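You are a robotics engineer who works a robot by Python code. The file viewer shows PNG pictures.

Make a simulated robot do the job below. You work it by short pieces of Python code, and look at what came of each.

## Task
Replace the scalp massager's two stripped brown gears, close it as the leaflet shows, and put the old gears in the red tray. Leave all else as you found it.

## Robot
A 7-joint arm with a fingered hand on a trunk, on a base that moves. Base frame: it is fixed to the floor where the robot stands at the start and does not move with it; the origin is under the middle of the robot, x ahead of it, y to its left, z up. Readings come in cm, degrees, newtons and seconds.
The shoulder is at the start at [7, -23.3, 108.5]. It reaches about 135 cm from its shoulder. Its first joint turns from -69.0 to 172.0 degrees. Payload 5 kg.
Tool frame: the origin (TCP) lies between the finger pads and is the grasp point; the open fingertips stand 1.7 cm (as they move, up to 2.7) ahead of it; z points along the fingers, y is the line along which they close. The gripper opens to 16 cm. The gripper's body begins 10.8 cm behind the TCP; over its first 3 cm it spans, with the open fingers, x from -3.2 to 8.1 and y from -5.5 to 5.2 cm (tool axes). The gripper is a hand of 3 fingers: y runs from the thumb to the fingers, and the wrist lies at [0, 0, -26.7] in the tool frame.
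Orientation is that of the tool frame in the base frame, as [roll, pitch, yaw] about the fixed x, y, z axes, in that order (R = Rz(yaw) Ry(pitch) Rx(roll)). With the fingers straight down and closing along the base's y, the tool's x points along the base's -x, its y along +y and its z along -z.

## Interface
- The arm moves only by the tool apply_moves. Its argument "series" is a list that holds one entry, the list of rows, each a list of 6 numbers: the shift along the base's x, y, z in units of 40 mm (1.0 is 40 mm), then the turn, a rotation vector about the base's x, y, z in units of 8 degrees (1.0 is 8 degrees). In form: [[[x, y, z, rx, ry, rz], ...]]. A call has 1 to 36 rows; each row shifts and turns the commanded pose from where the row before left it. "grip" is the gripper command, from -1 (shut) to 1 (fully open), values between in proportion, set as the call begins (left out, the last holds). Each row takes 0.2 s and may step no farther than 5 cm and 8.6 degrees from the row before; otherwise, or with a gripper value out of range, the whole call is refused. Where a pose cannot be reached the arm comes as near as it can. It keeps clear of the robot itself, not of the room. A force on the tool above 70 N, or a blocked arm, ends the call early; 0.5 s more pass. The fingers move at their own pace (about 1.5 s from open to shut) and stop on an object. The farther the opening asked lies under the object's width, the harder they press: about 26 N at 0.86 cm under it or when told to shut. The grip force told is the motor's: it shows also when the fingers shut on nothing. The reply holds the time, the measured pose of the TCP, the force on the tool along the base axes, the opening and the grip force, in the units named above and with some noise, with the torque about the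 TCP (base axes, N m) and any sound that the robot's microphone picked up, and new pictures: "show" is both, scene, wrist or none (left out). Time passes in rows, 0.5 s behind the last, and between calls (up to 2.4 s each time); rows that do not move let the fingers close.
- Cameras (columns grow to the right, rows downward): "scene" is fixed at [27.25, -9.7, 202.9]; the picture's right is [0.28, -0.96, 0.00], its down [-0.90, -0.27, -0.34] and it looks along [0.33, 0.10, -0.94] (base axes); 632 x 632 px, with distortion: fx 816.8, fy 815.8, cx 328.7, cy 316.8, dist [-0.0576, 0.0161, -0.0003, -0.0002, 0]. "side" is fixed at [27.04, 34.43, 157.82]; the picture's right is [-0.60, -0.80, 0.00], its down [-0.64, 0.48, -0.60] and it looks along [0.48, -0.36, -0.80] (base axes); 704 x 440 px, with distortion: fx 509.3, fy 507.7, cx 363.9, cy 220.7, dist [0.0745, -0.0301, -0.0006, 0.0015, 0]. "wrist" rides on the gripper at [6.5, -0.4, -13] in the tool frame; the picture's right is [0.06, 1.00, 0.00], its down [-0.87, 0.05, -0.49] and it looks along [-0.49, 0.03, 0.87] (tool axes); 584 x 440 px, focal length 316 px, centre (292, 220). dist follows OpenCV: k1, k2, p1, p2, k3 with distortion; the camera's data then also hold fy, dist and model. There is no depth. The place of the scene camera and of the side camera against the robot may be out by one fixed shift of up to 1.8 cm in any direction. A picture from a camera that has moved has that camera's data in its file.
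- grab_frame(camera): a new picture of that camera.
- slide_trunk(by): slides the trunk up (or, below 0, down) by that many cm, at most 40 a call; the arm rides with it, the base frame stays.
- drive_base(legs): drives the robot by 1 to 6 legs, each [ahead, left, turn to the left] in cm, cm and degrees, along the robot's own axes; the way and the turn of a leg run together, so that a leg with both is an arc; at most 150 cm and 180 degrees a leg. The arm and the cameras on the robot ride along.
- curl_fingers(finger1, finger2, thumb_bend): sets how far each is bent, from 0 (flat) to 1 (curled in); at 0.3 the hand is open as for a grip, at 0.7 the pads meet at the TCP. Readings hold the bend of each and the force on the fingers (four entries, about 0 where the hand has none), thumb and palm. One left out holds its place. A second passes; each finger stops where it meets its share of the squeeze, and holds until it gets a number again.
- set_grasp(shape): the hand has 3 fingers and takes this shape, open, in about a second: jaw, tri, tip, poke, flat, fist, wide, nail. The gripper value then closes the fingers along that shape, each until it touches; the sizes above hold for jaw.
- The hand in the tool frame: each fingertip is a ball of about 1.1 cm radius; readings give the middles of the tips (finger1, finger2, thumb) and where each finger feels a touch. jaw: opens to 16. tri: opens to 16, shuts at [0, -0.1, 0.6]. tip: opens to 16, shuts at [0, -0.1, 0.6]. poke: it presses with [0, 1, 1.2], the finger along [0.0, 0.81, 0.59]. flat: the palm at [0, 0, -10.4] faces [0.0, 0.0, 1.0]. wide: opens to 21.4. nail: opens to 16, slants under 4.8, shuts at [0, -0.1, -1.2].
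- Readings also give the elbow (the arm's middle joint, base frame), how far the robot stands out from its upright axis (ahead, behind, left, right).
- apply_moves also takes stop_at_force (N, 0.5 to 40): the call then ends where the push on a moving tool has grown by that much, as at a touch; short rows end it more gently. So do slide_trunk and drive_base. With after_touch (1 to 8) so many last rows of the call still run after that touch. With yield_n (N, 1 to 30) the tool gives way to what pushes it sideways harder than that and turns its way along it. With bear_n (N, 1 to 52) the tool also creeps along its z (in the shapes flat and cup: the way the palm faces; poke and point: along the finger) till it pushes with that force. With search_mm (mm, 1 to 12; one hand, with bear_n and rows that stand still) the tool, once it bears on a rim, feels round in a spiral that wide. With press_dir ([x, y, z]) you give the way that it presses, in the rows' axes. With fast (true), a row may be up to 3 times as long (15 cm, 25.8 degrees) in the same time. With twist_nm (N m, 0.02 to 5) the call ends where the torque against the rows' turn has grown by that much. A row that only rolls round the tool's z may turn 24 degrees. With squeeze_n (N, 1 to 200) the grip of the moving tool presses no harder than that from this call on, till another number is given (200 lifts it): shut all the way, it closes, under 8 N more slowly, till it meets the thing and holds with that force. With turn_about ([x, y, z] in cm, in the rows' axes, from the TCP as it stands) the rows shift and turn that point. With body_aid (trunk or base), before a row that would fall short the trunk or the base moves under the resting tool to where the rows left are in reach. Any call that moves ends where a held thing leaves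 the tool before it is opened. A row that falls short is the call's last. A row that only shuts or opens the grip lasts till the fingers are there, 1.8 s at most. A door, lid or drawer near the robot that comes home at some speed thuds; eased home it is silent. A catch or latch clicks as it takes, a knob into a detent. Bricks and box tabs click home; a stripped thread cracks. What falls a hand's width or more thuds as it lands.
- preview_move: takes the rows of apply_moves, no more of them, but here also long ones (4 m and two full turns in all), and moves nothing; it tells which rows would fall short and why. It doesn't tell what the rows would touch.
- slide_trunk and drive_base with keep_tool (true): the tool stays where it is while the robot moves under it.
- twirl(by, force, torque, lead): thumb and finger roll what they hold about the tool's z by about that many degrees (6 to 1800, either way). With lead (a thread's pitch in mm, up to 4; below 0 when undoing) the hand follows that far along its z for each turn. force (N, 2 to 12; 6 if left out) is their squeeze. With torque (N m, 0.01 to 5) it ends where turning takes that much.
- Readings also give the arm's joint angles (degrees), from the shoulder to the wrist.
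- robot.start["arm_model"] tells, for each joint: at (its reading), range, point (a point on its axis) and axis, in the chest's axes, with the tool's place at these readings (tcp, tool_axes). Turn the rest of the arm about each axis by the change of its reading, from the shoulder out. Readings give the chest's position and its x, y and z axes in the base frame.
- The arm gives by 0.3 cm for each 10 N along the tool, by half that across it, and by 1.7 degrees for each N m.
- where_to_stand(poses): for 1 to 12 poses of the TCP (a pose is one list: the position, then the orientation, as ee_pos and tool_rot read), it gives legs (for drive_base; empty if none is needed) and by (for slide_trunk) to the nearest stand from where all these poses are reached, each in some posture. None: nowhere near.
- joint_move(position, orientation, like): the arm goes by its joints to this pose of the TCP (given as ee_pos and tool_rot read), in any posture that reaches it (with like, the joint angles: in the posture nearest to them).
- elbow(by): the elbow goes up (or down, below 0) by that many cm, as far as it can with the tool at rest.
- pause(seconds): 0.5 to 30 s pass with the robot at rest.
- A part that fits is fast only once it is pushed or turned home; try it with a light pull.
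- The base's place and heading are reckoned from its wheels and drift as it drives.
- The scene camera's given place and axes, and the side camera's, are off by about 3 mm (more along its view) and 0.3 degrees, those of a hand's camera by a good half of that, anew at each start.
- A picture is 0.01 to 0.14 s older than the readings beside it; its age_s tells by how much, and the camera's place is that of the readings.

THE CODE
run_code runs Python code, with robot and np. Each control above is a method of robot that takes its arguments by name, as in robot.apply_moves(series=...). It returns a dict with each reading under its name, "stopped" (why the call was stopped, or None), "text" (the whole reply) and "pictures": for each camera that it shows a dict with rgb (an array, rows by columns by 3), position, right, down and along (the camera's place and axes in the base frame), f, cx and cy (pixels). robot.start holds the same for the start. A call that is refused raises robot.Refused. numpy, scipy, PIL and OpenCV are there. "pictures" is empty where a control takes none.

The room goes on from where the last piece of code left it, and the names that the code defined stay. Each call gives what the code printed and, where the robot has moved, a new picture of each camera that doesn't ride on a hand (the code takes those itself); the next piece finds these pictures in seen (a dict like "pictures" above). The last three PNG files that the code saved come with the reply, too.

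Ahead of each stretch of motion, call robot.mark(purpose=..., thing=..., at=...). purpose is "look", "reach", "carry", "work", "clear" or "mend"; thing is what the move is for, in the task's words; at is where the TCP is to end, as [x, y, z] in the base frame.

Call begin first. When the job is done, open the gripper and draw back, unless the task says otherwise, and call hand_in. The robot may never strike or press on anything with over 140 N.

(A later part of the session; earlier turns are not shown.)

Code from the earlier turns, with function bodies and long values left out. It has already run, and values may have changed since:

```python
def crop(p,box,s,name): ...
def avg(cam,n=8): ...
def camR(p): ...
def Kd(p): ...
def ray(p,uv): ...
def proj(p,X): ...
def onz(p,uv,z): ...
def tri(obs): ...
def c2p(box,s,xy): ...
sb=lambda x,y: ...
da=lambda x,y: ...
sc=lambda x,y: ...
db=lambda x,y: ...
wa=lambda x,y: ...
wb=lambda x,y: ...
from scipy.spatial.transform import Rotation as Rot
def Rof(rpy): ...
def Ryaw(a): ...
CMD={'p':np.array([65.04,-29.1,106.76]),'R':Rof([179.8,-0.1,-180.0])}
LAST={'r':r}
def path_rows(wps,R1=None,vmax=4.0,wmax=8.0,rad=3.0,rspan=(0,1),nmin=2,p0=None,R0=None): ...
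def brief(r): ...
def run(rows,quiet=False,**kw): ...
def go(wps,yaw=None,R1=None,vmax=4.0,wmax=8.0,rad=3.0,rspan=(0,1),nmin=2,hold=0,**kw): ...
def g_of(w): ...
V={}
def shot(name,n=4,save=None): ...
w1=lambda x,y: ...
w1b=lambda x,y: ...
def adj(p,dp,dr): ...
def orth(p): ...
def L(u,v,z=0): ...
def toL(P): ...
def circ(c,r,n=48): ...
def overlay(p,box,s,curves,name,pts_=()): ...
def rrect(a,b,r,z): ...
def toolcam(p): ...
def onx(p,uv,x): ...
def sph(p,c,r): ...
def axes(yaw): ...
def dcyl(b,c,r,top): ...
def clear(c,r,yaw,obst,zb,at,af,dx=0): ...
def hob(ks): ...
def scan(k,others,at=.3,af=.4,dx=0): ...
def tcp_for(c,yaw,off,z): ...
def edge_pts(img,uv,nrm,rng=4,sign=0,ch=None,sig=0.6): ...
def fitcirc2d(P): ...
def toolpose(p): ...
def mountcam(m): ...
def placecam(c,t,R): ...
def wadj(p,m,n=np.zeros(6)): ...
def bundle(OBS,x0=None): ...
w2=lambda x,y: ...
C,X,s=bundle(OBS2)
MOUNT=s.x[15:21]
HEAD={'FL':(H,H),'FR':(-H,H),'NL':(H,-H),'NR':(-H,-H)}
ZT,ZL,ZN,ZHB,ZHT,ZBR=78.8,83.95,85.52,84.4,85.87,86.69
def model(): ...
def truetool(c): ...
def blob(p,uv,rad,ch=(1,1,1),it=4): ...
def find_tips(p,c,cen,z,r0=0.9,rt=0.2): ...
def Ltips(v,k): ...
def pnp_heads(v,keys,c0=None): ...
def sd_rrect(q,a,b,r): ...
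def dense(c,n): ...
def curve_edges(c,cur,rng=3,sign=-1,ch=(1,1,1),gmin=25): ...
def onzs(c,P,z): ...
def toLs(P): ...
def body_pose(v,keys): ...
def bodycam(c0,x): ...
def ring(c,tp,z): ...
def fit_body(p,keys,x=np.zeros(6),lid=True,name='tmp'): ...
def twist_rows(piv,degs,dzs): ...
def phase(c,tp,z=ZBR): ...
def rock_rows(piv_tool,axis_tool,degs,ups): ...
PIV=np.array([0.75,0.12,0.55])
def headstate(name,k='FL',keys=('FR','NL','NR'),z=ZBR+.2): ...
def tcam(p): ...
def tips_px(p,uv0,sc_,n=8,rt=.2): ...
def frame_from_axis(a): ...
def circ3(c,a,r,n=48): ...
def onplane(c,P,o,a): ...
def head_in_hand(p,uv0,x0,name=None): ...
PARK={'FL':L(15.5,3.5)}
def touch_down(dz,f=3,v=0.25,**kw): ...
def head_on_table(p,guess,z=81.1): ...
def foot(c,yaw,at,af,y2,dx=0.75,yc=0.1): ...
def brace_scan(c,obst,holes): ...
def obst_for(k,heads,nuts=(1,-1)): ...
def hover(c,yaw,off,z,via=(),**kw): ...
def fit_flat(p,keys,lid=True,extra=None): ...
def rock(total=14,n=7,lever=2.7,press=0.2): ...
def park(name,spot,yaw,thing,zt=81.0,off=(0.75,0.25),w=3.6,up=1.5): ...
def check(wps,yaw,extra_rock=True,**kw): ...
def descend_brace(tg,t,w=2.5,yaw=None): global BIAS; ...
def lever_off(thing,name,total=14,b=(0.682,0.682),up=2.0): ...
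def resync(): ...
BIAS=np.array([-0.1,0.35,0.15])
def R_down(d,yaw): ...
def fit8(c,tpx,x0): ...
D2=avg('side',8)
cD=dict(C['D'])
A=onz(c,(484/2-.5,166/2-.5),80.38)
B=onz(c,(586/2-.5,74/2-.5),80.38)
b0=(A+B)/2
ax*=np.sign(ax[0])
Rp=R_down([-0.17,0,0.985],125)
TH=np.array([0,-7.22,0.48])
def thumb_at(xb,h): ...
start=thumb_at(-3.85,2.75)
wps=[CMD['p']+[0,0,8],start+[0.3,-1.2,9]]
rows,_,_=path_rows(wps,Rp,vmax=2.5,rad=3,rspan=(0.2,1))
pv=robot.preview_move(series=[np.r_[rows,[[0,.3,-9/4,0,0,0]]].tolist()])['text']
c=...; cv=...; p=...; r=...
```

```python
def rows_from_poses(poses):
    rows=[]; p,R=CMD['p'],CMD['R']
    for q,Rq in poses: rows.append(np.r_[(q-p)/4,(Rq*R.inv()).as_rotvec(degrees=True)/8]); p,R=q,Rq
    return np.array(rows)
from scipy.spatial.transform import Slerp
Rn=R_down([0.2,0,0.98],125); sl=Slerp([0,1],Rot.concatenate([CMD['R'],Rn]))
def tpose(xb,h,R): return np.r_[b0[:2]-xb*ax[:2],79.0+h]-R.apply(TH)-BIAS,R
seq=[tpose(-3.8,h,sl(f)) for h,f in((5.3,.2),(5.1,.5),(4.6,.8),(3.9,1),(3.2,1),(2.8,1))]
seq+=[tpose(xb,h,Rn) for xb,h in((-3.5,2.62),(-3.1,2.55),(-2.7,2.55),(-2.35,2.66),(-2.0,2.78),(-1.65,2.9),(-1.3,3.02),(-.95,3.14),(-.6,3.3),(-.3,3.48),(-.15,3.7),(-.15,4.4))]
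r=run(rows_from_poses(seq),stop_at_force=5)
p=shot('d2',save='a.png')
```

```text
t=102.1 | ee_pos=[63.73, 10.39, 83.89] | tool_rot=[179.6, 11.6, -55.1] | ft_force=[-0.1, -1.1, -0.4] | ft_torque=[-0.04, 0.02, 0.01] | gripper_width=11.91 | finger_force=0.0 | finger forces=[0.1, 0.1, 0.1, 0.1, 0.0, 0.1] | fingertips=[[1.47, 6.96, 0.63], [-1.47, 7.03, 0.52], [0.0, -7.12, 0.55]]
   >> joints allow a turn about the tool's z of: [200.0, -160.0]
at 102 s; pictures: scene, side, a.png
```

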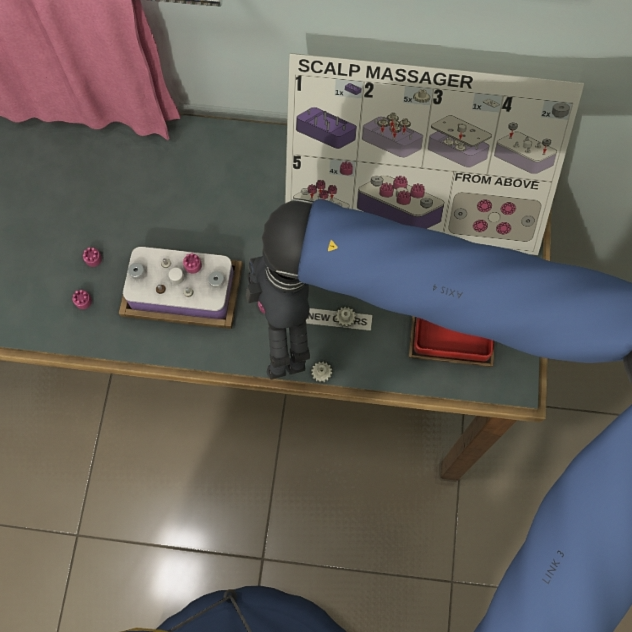

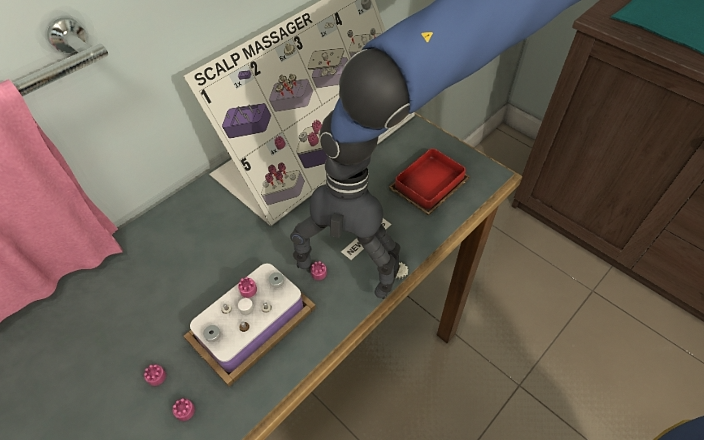

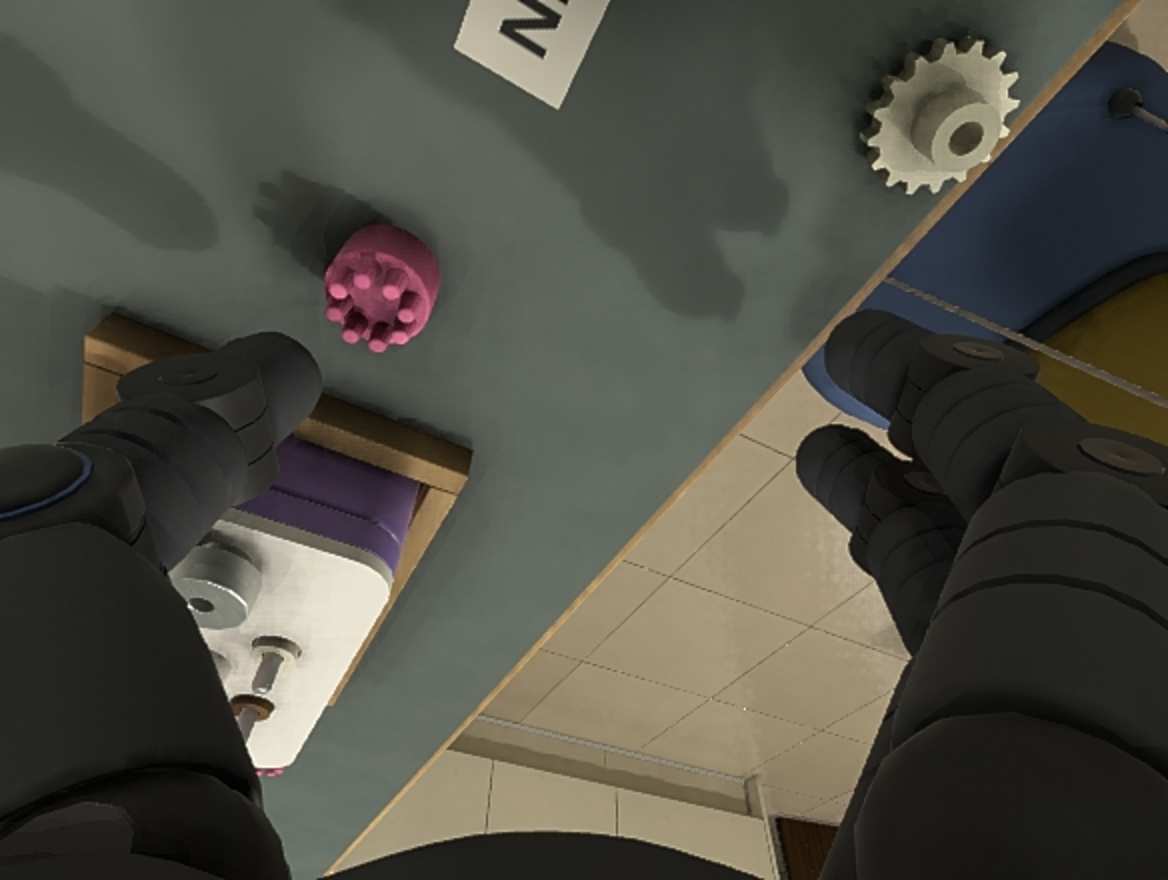

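```python
c=wadj(V['d2'],MOUNT); g=onz(c,(371/2,313/2),81.3); h=head_on_table(V['d2'],g,81.3); print(h); PARK['NR']=np.r_[h[0][:2],79.0]
tg=tcp_for(L(*HEAD['FR']),166,(0.75,-0.05),86.1)
pv=check([CMD['p']+[0,0,7],tg-BIAS+[0,0,4.9],tg-BIAS+[0,0,3.1]],166,vmax=3,rad=4,rspan=(0.15,.9)); print(pv)
if pv.startswith('every row'):
    robot.mark(purpose='reach',thing='pink head (far right) of the scalp massager',at=tg.tolist())
    r=hover(L(*HEAD['FR']),166,(0.75,-0.05),89.2,via=[CMD['p']+[0,0,7]],vmax=2.5,rad=4,rspan=(0.15,.9),grip=g_of(3.4),squeeze_n=16)
    p=shot('e1'); x_,cb,t=fit_flat(p,['FR']); print(x_.round(2),t.round(2),(t-CMD['p']).round(2),r['joint angles'])
    overlay(cb,(80,0,480,300),3,model(),'a.png')
```

```text
(array([68.2649148 , 12.89006427,  0.91139728]), np.float64(81.47652717795344), array([68.27392517, 12.76817665,  0.89999521]), 8)
every row is in reach
fingertips at the last pose, as now bent (base frame): [[68.7, 18.0, 85.5], [65.9, 18.7, 84.9], [70.6, 32.0, 86.3]]
t=104.9 | ee_pos=[68.94, 25.15, 89.22] | tool_rot=[179.5, -0.1, -14.3] | ft_force=[1.1, 0.3, -1.1] | ft_torque=[0.01, -0.04, -0.02] | gripper_width=3.44 | finger_force=0.1 | finger forces=[0.0, 0.2, 0.0, 0.1, 0.0, 0.1] | fingertips=[[1.53, 2.68, 0.54], [-1.52, 2.78, 0.59], [-0.02, -2.89, 0.5]]
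   >> joints allow a turn about the tool's z of: [240.0, -100.0]
[-0.14  0.01  0.05  0.09 -0.05  0.18] [69.07 25.17 89.12] [0.1  0.42 0.07] [128.2, -7.5, -119.2, 91.2, -54.8, 36.9, -65.4]
at 105 s; pictures: scene, side, a.png
```

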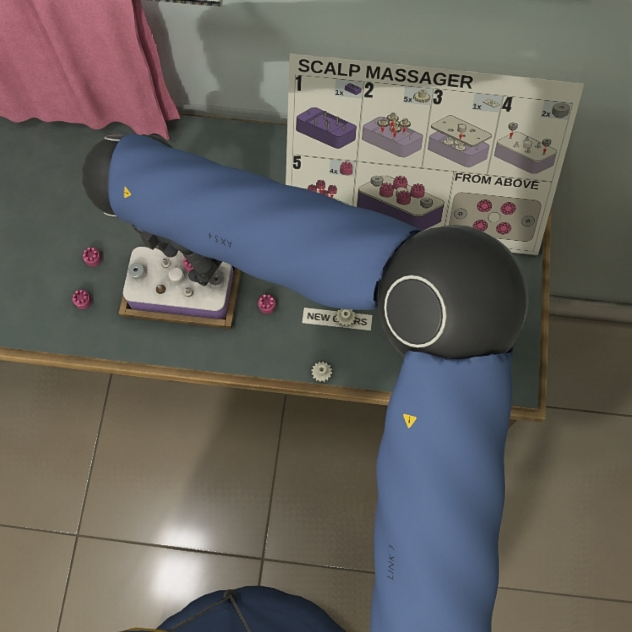

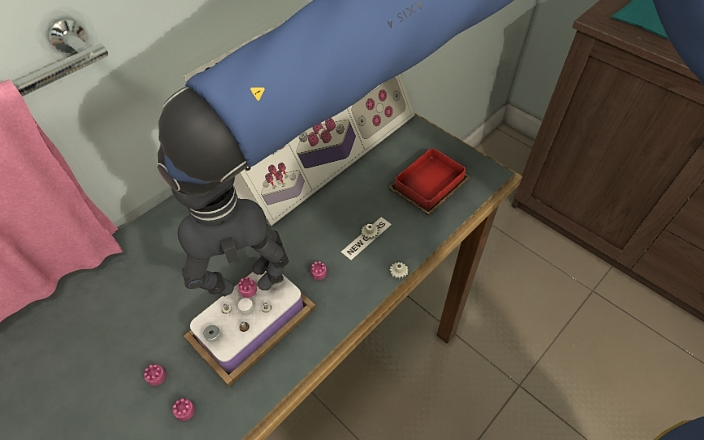

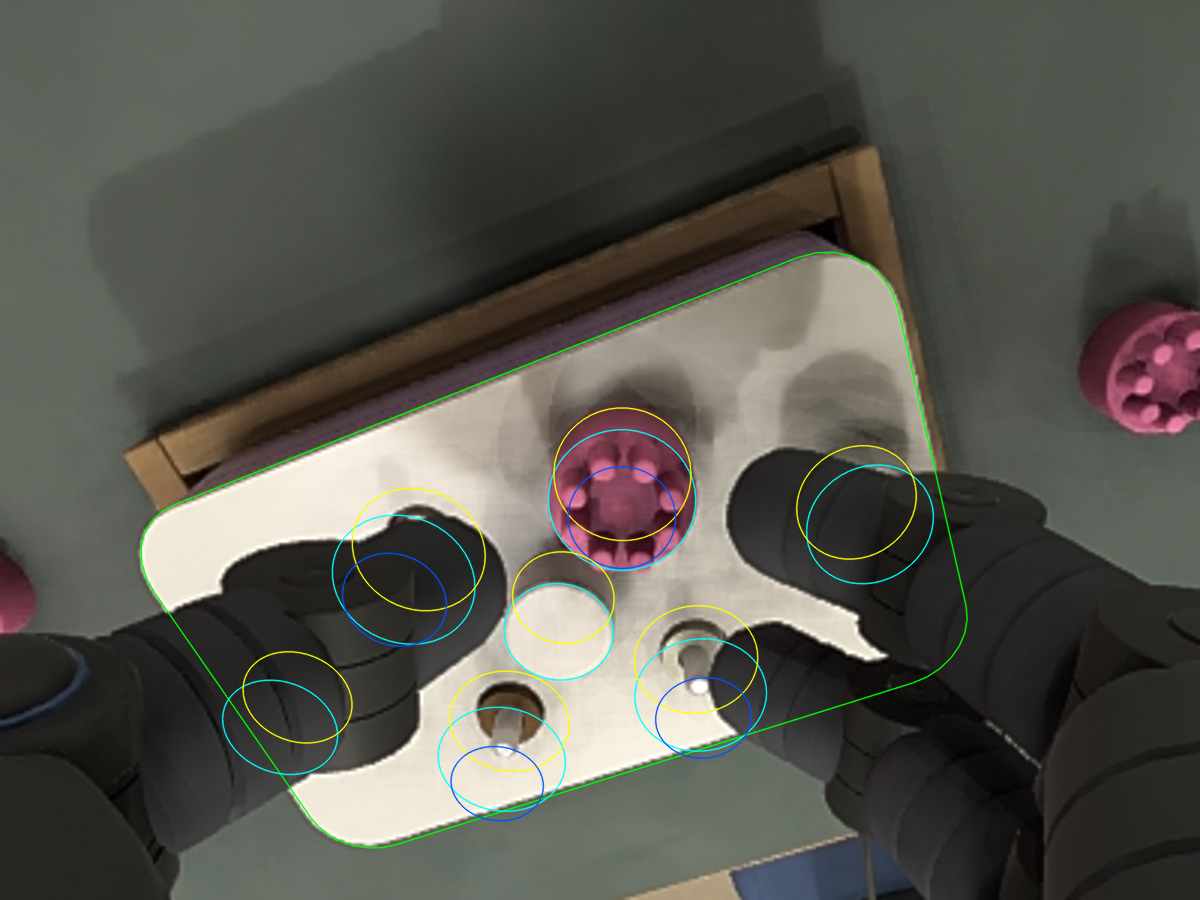

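```python
tg=tcp_for(L(*HEAD['FR']),168,(0.75,-0.05),86.1)
ok=descend_brace(tg,t,2.6,168)
if ok:
    robot.mark(purpose='work',thing='pink head (far right): brace finger 2 on the lid and lever it off',at=(tg+[0,0,3]).tolist())
    r=robot.curl_fingers(finger1=0.9,thumb_bend=0.85); LAST['r']=r; brief(r); print(r['bend'])
p=shot('e2'); x_,cb=fit_body(p,['FR']); print(x_.round(2)); crop(p,(180,110,400,270),6,'a.png')
```

```text
t=106.5 | ee_pos=[68.8, 24.97, 86.5] | tool_rot=[179.5, 0.0, -12.3] | ft_force=[-0.3, 0.8, -0.5] | ft_torque=[-0.02, 0.0, 0.03] | gripper_width=2.6 | finger_force=0.0 | finger forces=[0.0, 0.1, 0.0, 0.0, 0.1, 0.0] | fingertips=[[1.51, 2.41, 0.59], [-1.55, 2.38, 0.59], [0.03, -2.5, 0.54]]
   >> joints allow a turn about the tool's z of: [250.0, -100.0]
t=107.3 | ee_pos=[68.78, 25.02, 86.23] | tool_rot=[179.5, -0.1, -12.2] | ft_force=[1.3, 1.7, 4.5] | ft_torque=[-0.06, -0.02, 0.04] | gripper_width=2.61 | finger_force=0.1 | finger forces=[3.4, 0.1, 0.0, 0.1, 2.1, 0.0] | fingertips=[[1.48, 2.3, 0.6], [-1.55, 2.38, 0.59], [0.03, -2.5, 0.54]]
   >> touch: [[1.0, 3.21, 0.4], -, [-0.07, -2.73, 1.9]]
   >> joints allow a turn about the tool's z of: [250.0, -100.0]
[-0.13 -0.09  0.12  0.15 -0.09  0.23]
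at 107 s; pictures: scene, side, a.png
```

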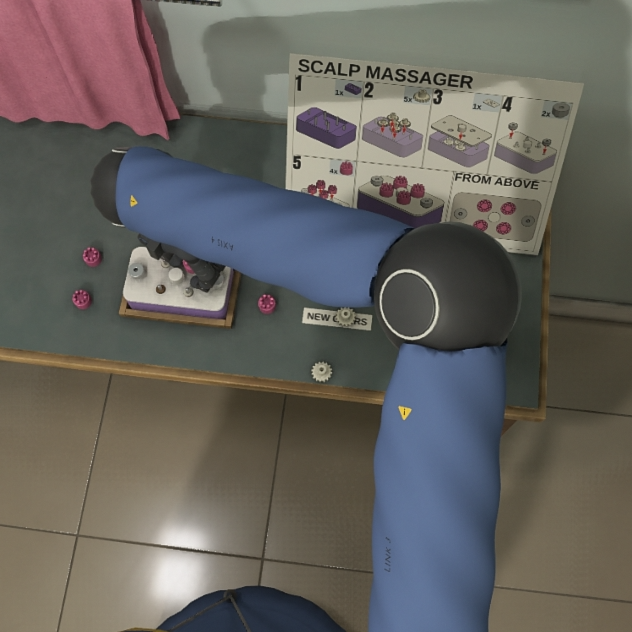

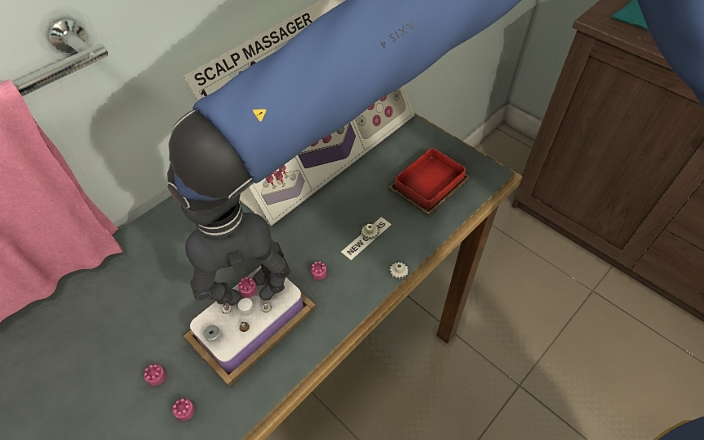

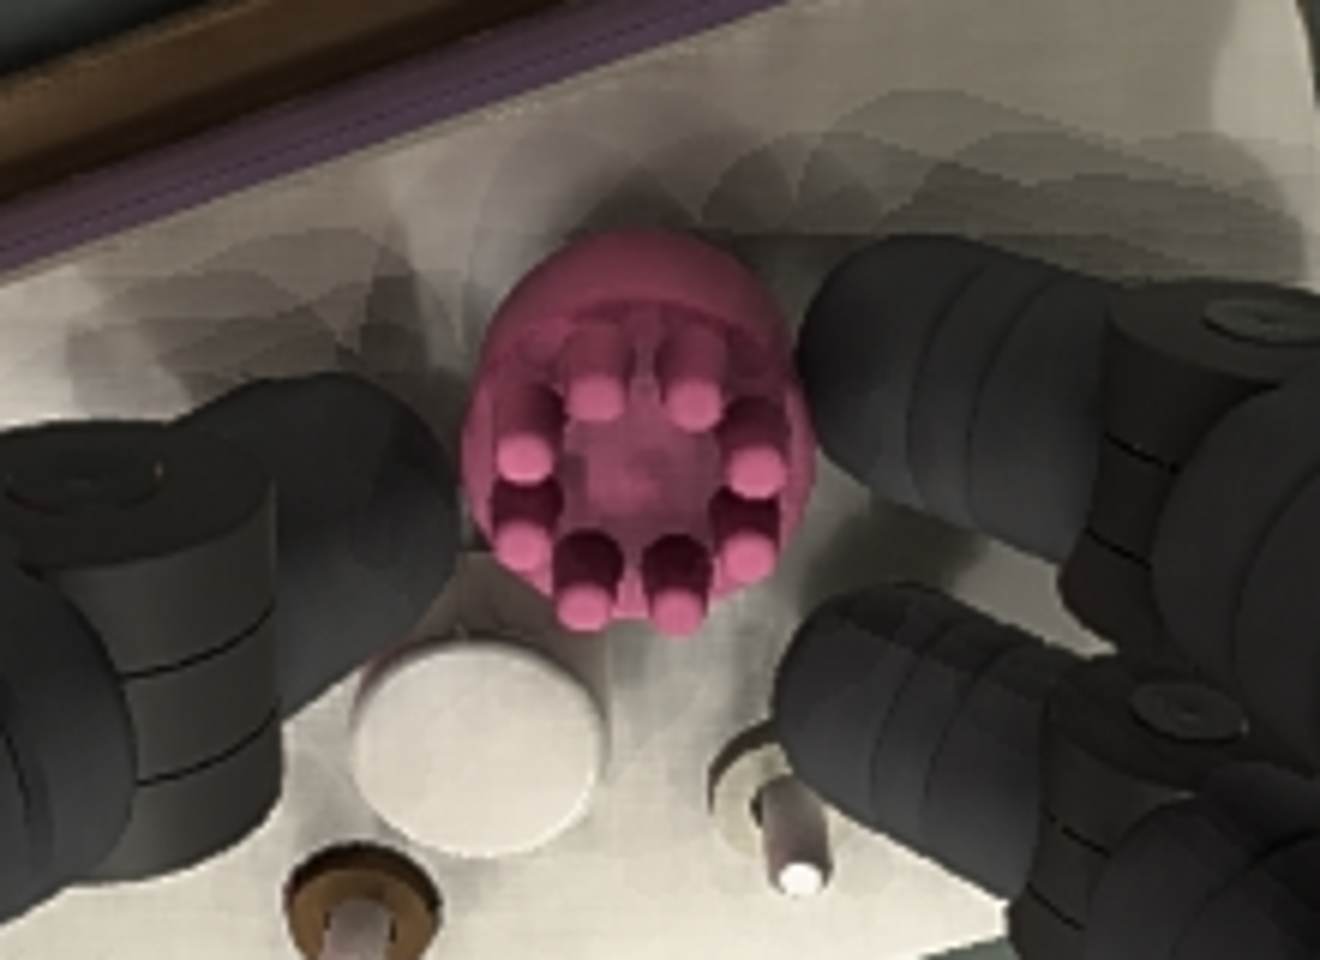

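```python
robot.mark(purpose='work',thing='pink head (far right): brace finger 2 on the lid and lever it off',at=(tg+[0,0,3]).tolist())
r=run([[0,0,-.12/4,0,0,0]])
r=robot.curl_fingers(finger1=0.9,thumb_bend=0.85); LAST['r']=r; brief(r); print(r['bend'])
p=shot('e3'); x_,cb=fit_body(p,['FR']); print(x_.round(2)); crop(p,(180,110,400,270),6,'a.png')
```

```text
t=107.7 | ee_pos=[68.78, 25.05, 86.21] | tool_rot=[179.5, -0.1, -12.2] | ft_force=[2.6, 0.7, 6.4] | ft_torque=[-0.06, -0.04, 0.09] | gripper_width=2.65 | finger_force=0.0 | finger forces=[4.2, 0.1, 0.0, 0.1, 2.9, 0.0] | fingertips=[[1.48, 2.3, 0.6], [-1.55, 2.38, 0.59], [0.03, -2.5, 0.54]]
   >> touch: [[0.92, 3.28, 0.34], -, [-0.11, -2.83, 1.73]]
   >> joints allow a turn about the tool's z of: [250.0, -100.0]
t=108.7 | ee_pos=[68.81, 25.12, 86.1] | tool_rot=[179.8, 0.1, -12.3] | ft_force=[0.8, 0.1, 7.4] | ft_torque=[0.07, 0.07, -0.07] | gripper_width=2.89 | finger_force=10.1 | finger forces=[5.9, 2.9, 0.0, 0.0, 12.1, 0.1] | fingertips=[[1.47, 2.13, 0.55], [-1.55, 2.38, 0.59], [-0.01, -2.0, 0.46]]
   >> mean force: [0.67, 0.45, 6.68]
   >> touch: [[1.33, 1.35, 0.61], [-1.43, 2.23, 1.94], [0.11, -1.62, 1.02]]
[0.65, 0.63, 0.65]
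[-0.15  0.01  0.05  0.16 -0.05  0.25]
at 109 s; pictures: scene, side, a.png
```

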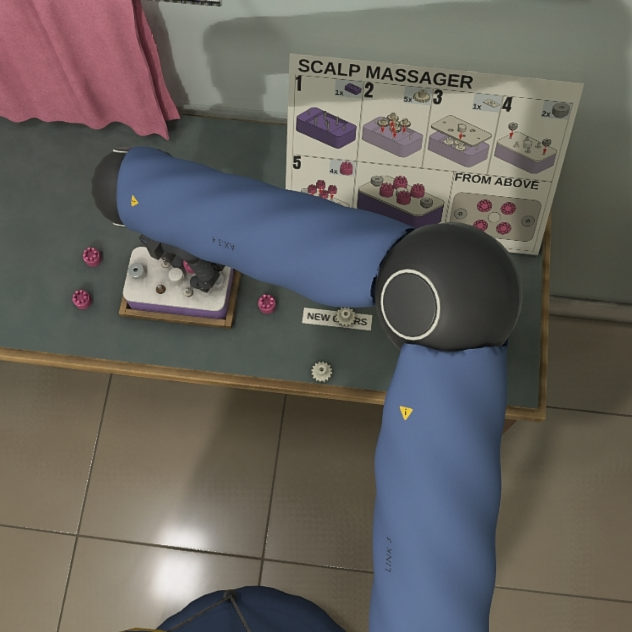

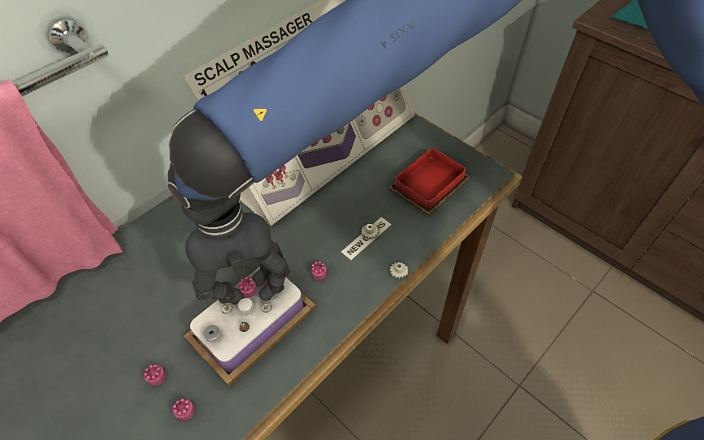

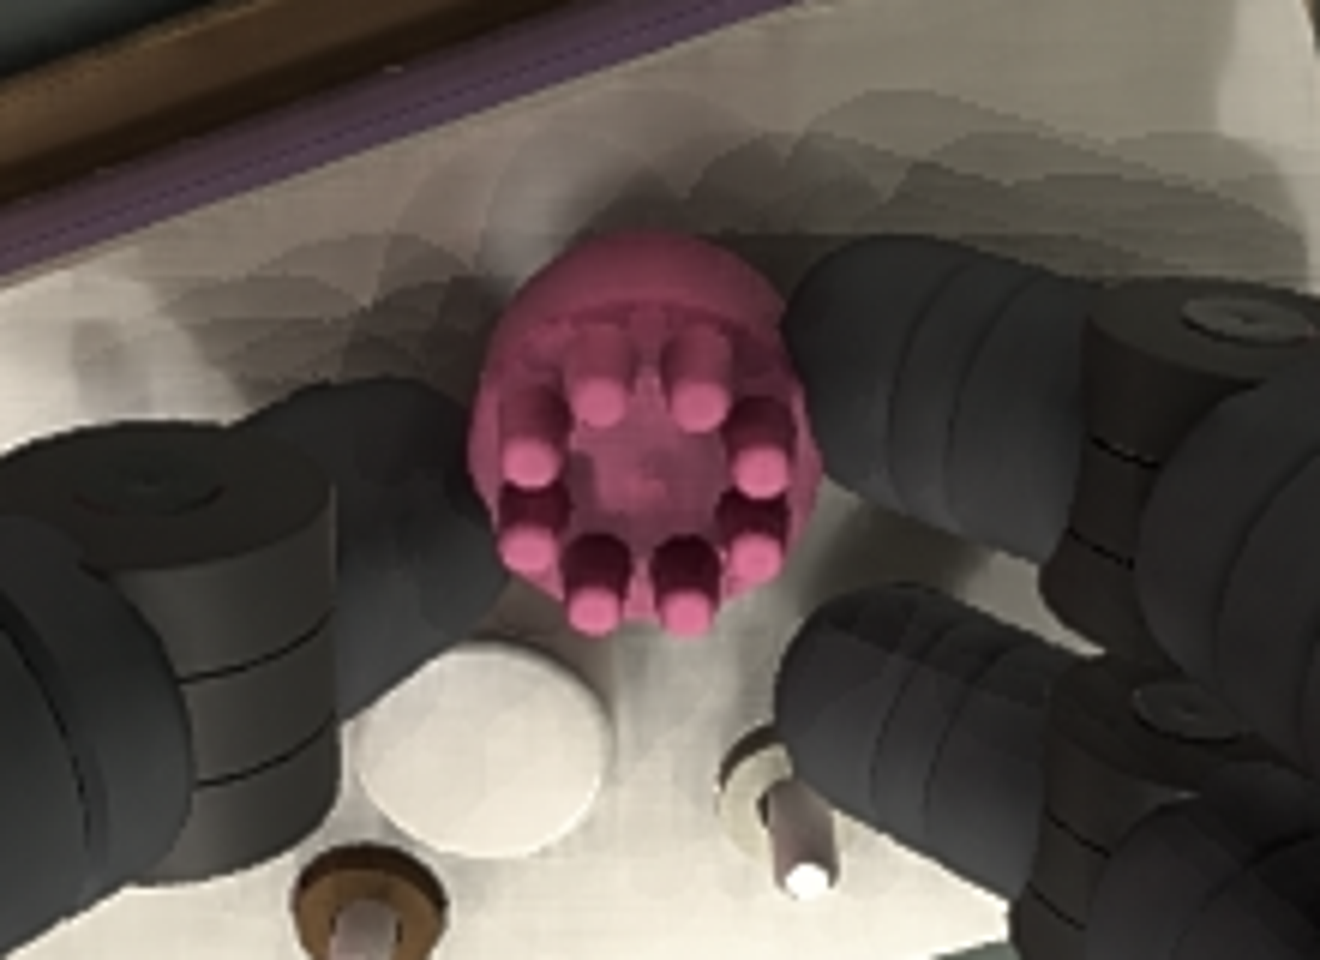

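```python
r=run(rock())
p=shot('e4'); x_,cb=fit_body(p,[]); f=ring(cb,find_tips(p,cb,L(*HEAD['FR']),ZBR+.3),ZBR); print(x_.round(2),toL(f).round(2),f[2])
if f[2]>0.92 and np.abs(x_[3:5]).max()<1.5:
    r=run([[0,0,d/4,0,0,0] for d in(.12,.18,.22,.25,.25)])
    if r['ft_force'][2]>-2.2 and 'pop' in r['text']: r=go([CMD['p']+[0,0,2.0]],vmax=1.0)
p=shot('e5',save='a.png')
```

```text
t=110.6 | ee_pos=[68.49, 24.97, 86.53] | tool_rot=[-176.3, -12.7, -12.9] | ft_force=[-2.5, -0.9, 9.7] | ft_torque=[-0.27, 0.52, -0.09] | gripper_width=2.87 | finger_force=17.4 | finger forces=[4.3, 21.9, 0.1, 0.1, 8.0, 0.1] | fingertips=[[1.51, 1.93, 0.52], [-1.55, 2.12, 0.47], [-0.07, -2.22, 0.57]]
   >> touch: [[1.3, 1.16, 0.52], [-2.19, 1.95, 1.61], [-0.09, -1.58, 0.57]]
   >> joints allow a turn about the tool's z of: [240.0, -100.0]
[-0.1  -0.01 -0.01  0.33 -0.4  -0.03] [-2.18  2.18] 0.8958177372502585
at 111 s; pictures: scene, side, a.png
```

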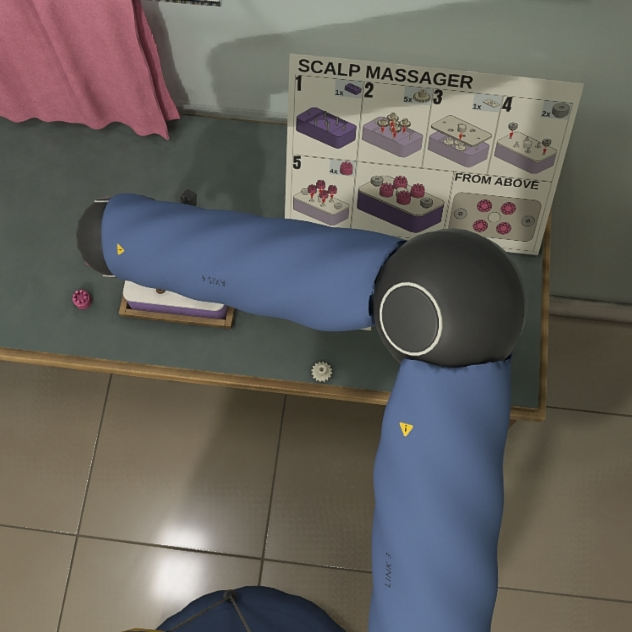

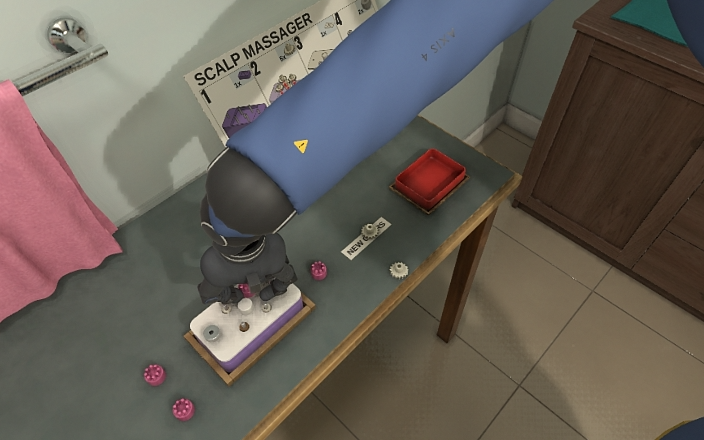

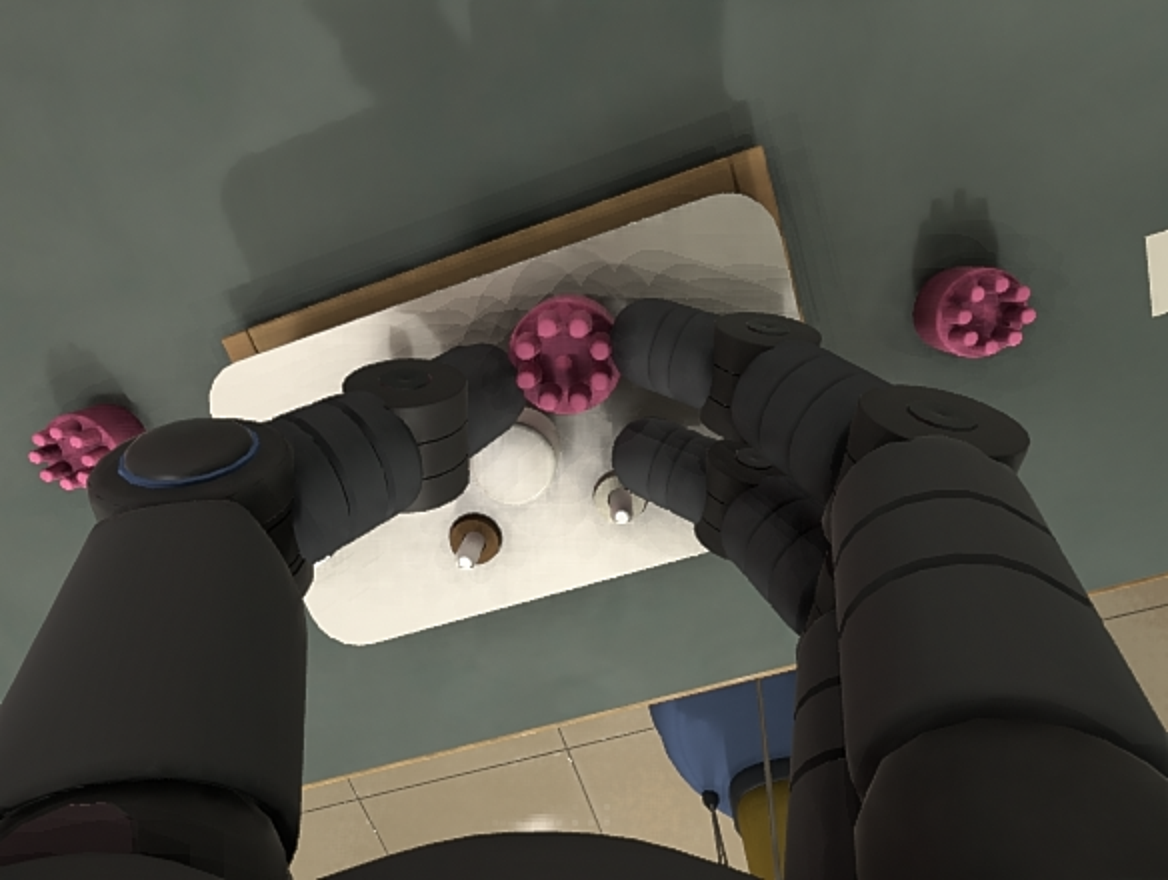

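```python
robot.mark(purpose='mend',thing='pink head (far right): grip anew, harder',at=tg.tolist())
tg=tcp_for(L(*HEAD['FR']),168,(0.65,0.0),86.1)
end=tg-BIAS+[0,0,-0.27]; R0=CMD['R']; sl=Slerp([0,1],Rot.concatenate([R0,Rot.from_euler('x',0.3,degrees=True)*Ryaw(168)])); p0=CMD['p'].copy()
seq=[(p0+(end-p0)*f+[0,0,dz],sl(f)) for f,dz in((.1,.25),(.35,.4),(.65,.42),(.9,.38),(1,.22),(1,.08),(1,0))]
r=run(rows_from_poses(seq),grip=g_of(2.5),squeeze_n=200)
robot.mark(purpose='work',thing='pink head (far right): brace finger 2 on the lid and lever it off',at=(tg+[0,0,3]).tolist())
r=robot.curl_fingers(finger1=0.9,thumb_bend=0.85); LAST['r']=r; brief(r); print(r['bend'])
p=shot('e6'); x_,cb=fit_body(p,[]); f=ring(cb,find_tips(p,cb,L(*HEAD['FR']),ZBR),ZBR); print(x_.round(2),toL(f).round(2),f[2]); crop(p,(180,110,400,270),6,'a.png')
```

```text
t=112.4 | ee_pos=[68.82, 25.21, 86.09] | tool_rot=[-179.4, -0.2, -12.3] | ft_force=[0.1, -0.3, 3.8] | ft_torque=[0.06, -0.04, -0.01] | gripper_width=2.45 | finger_force=0.0 | finger forces=[0.8, 0.0, 0.1, 0.1, 3.3, 0.0] | fingertips=[[1.55, 2.15, 0.48], [-1.52, 1.98, 0.56], [0.07, -2.38, 0.49]]
   >> touch: [[1.5, 1.87, 1.72], -, [0.09, -2.79, 1.84]]
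   >> joints allow a turn about the tool's z of: [250.0, -100.0]
t=113.7 | ee_pos=[69.01, 25.27, 85.98] | tool_rot=[-179.8, -0.4, -12.2] | ft_force=[5.7, 5.8, 4.8] | ft_torque=[-0.04, -0.03, 0.01] | gripper_width=2.04 | finger_force=19.8 | finger forces=[19.1, 2.2, 0.0, 0.0, 19.0, 0.0] | fingertips=[[1.41, 1.71, 0.47], [-1.49, 1.97, 0.47], [0.04, -1.35, 0.27]]
   >> mean force: [3.14, 2.94, 5.53]
   >> touch: [[1.36, 1.41, 0.46], [-1.84, 1.7, 1.65], [0.13, -0.88, 0.26]]
[0.67, 0.66, 0.67]
[-0.24  0.05  0.14 -0.57 -0.5   0.57] [-2.44  2.11] 0.8941246682329479
at 114 s; pictures: scene, side, a.png
```

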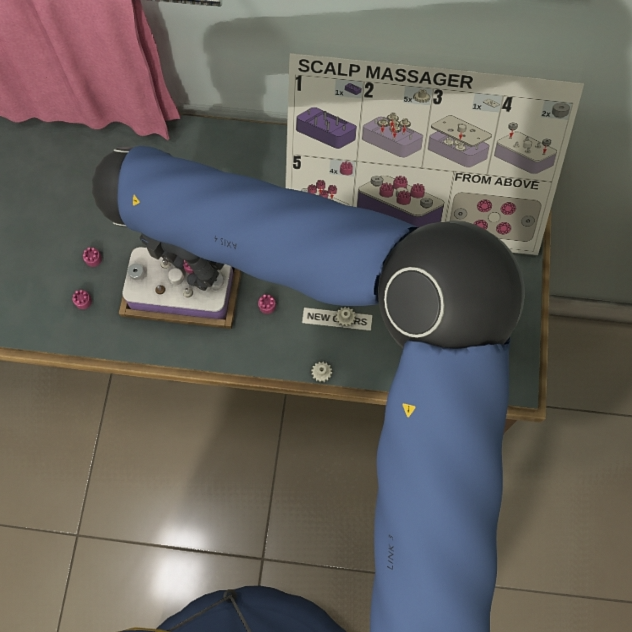

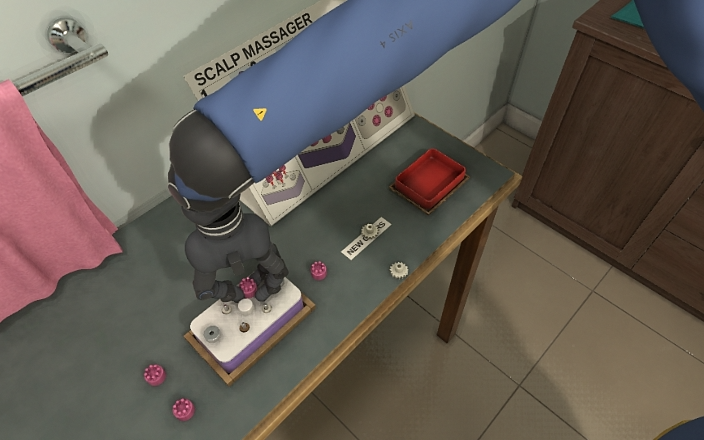

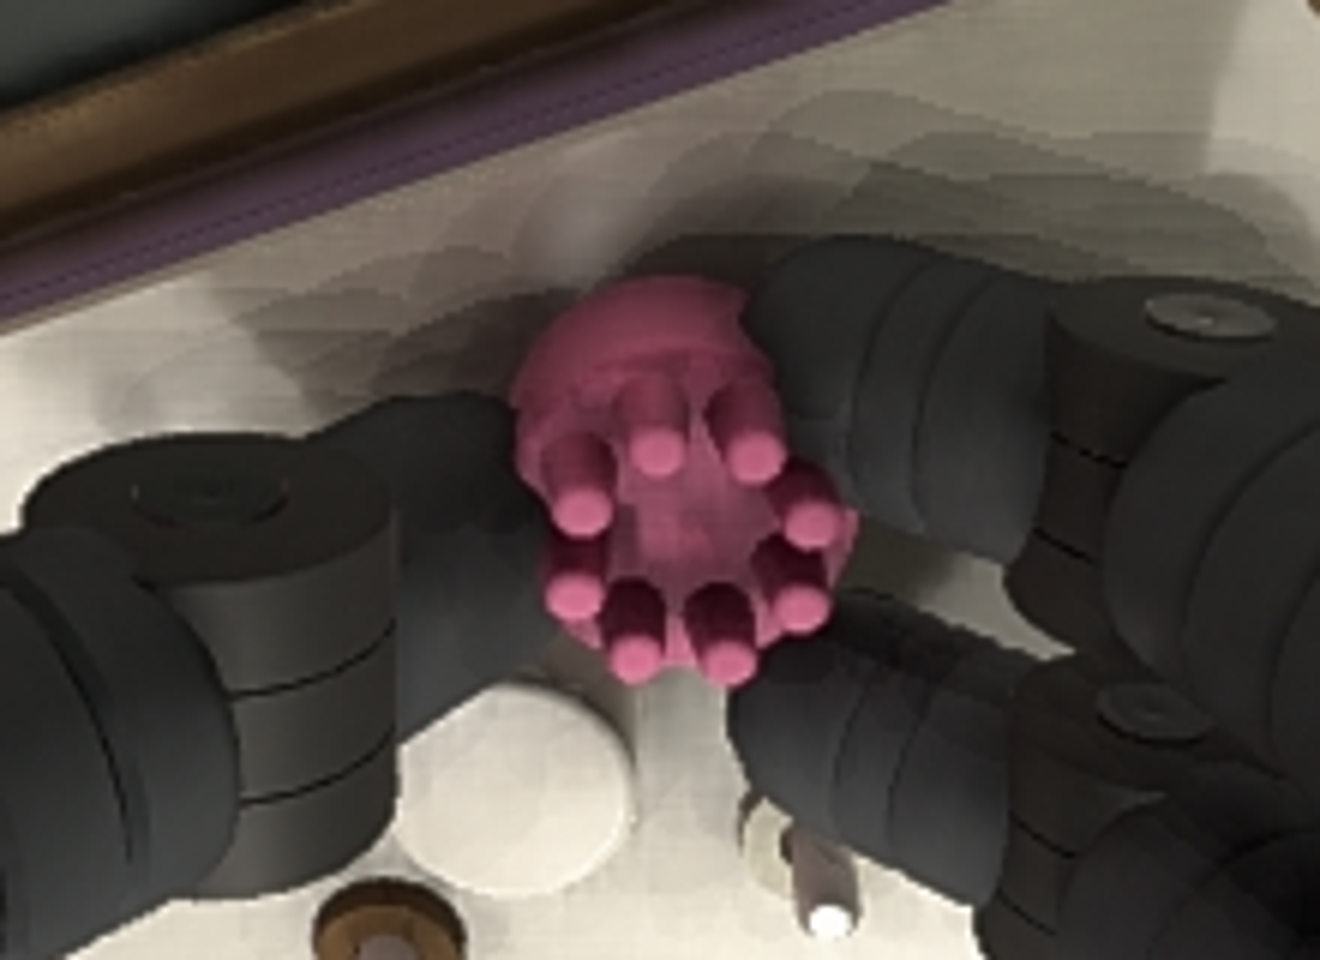

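```python
r=run([[0.06/4,0.16/4,-0.04/4,0,0,0],[0.04/4,0.14/4,-0.04/4,0,0,0]])
PIV0=PIV.copy(); PIV=np.array([0.5,0.3,0.45])
rows=rock(12,n=6,lever=2.45,press=.15); f=np.array(r['ft_force'][:2]); 
if np.linalg.norm(f)>2: rows[0,:2]+=f*0.03/4
r=run(rows); PIV=PIV0
p=shot('e7'); x_,cb=fit_body(p,[]); f=ring(cb,find_tips(p,cb,L(*HEAD['FR']),ZBR+.3),ZBR); print(x_.round(2),toL(f).round(2),f[2]); crop(p,(180,110,400,270),6,'a.png')
```

```text
t=114.4 | ee_pos=[69.03, 25.32, 85.98] | tool_rot=[-179.9, -0.2, -12.3] | ft_force=[4.1, 1.1, 4.7] | ft_torque=[-0.1, 0.06, -0.03] | gripper_width=2.04 | finger_force=20.0 | finger forces=[21.1, 2.5, 0.1, 0.0, 16.7, 0.0] | fingertips=[[1.48, 1.81, 0.54], [-1.49, 2.13, 0.49], [0.04, -1.35, 0.27]]
   >> touch: [[1.26, 1.52, 0.58], [-1.75, 1.89, 1.76], [0.08, -0.84, 0.3]]
   >> joints allow a turn about the tool's z of: [250.0, -100.0]
t=115.9 | ee_pos=[68.91, 25.39, 86.23] | tool_rot=[-176.8, -10.7, -12.3] | ft_force=[-0.4, -0.5, 4.8] | ft_torque=[-0.2, 0.46, 0.05] | gripper_width=2.07 | finger_force=22.3 | finger forces=[14.7, 15.8, 0.1, 0.0, 14.0, 0.0] | fingertips=[[1.54, 1.87, 0.58], [-1.45, 2.15, 0.28], [0.01, -1.23, 0.22]]
   >> touch: [[1.31, 1.63, 0.37], [-2.15, 1.73, 1.56], [-0.06, -0.69, 0.17]]
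   >> joints allow a turn about the tool's z of: [240.0, -100.0]
[-0.29  0.02  0.1   0.27 -0.88 -0.03] [-2.35  1.96] 0.9005679288702299
at 116 s; pictures: scene, side, a.png
```

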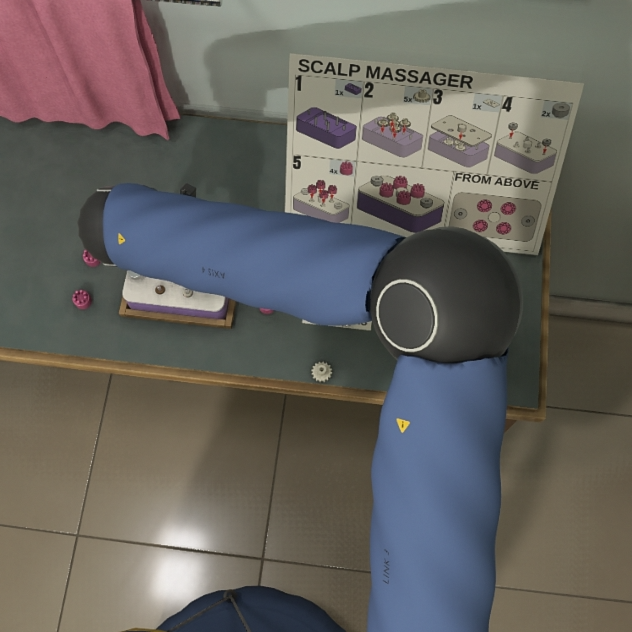

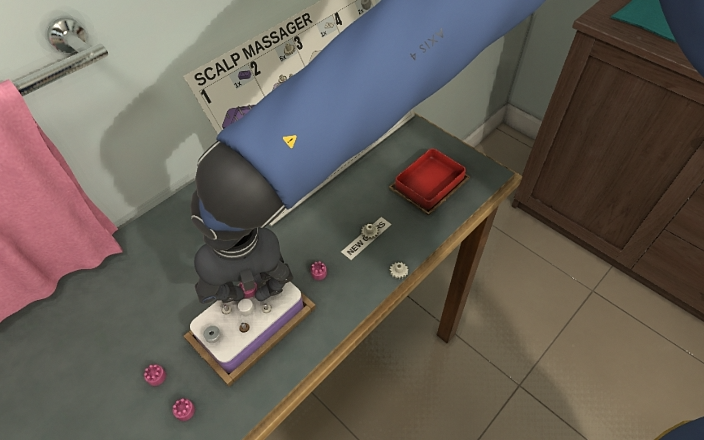

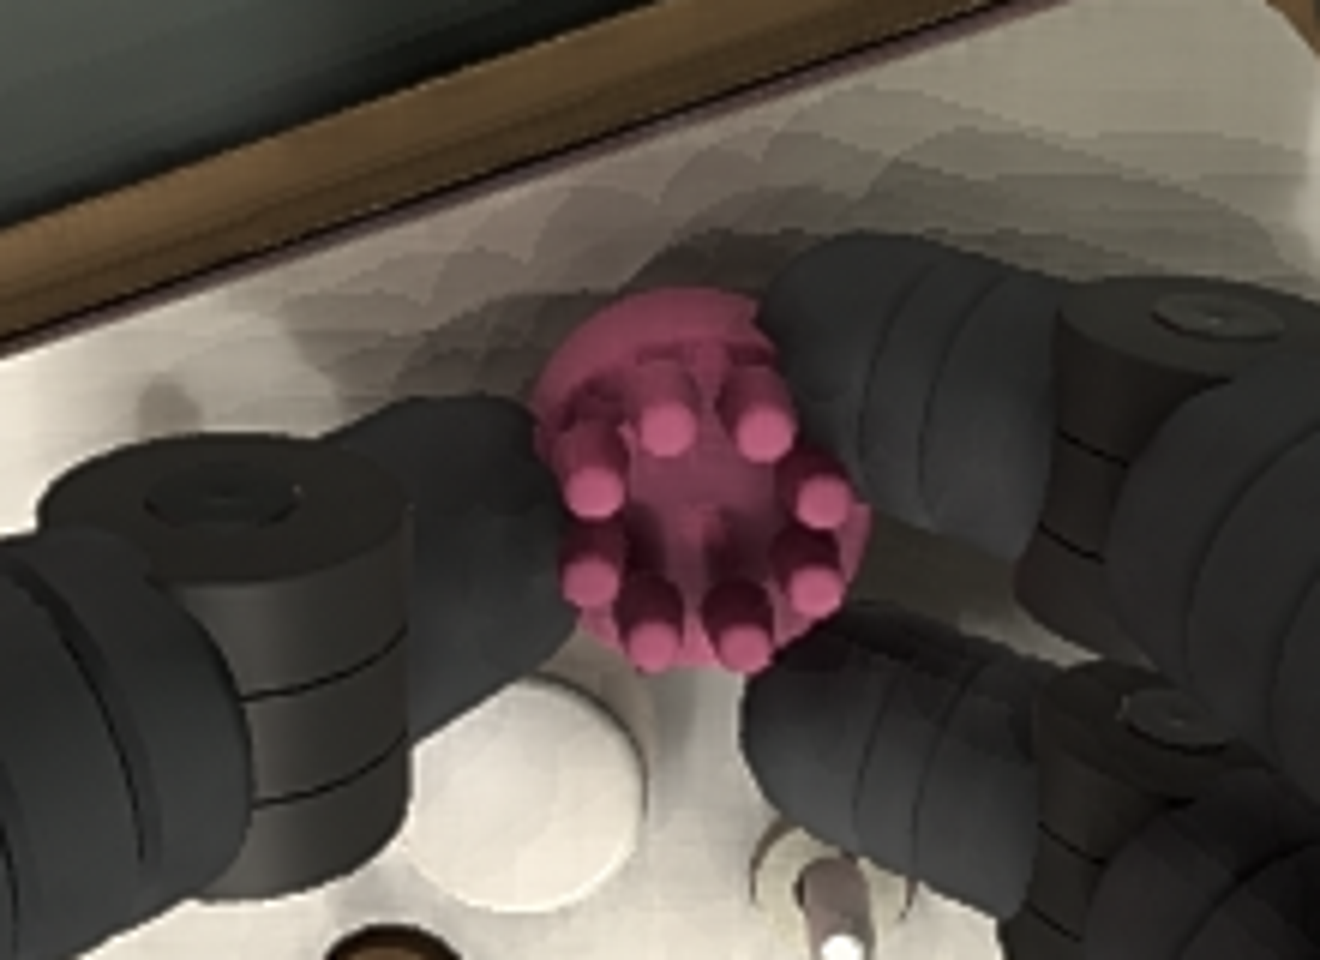

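```python
piv=CMD['R'].apply([0.35,0.35,0.5])
r=run(twist_rows(piv,[-2.5,-2.5,-2.5,-2.5],[-0.03,-0.03,0,0]))
p=shot('e8'); x_,cb=fit_body(p,[]); f=ring(cb,find_tips(p,cb,L(*HEAD['FR']),ZBR+.3),ZBR); print(x_.round(2),toL(f).round(2),f[2]); crop(p,(180,110,400,270),6,'a.png')
```

```text
t=117.0 | ee_pos=[69.14, 25.46, 86.2] | tool_rot=[-176.4, -10.9, -22.2] | ft_force=[3.3, -1.0, 9.3] | ft_torque=[-0.19, 0.47, 0.11] | gripper_width=1.94 | finger_force=22.5 | finger forces=[13.6, 16.1, 0.0, 0.0, 16.1, 0.0] | fingertips=[[1.54, 1.84, 0.61], [-1.49, 2.26, 0.32], [0.01, -1.23, 0.22]]
   >> touch: [[1.28, 1.52, 0.37], [-2.14, 1.92, 1.46], [0.09, -0.74, 0.12]]
   >> joints allow a turn about the tool's z of: [230.0, -90.0]
[-0.23  0.12  0.11  0.16 -1.22 -0.37] [-2.35  1.93] 0.9040648293601786
at 117 s; pictures: scene, side, a.png
```

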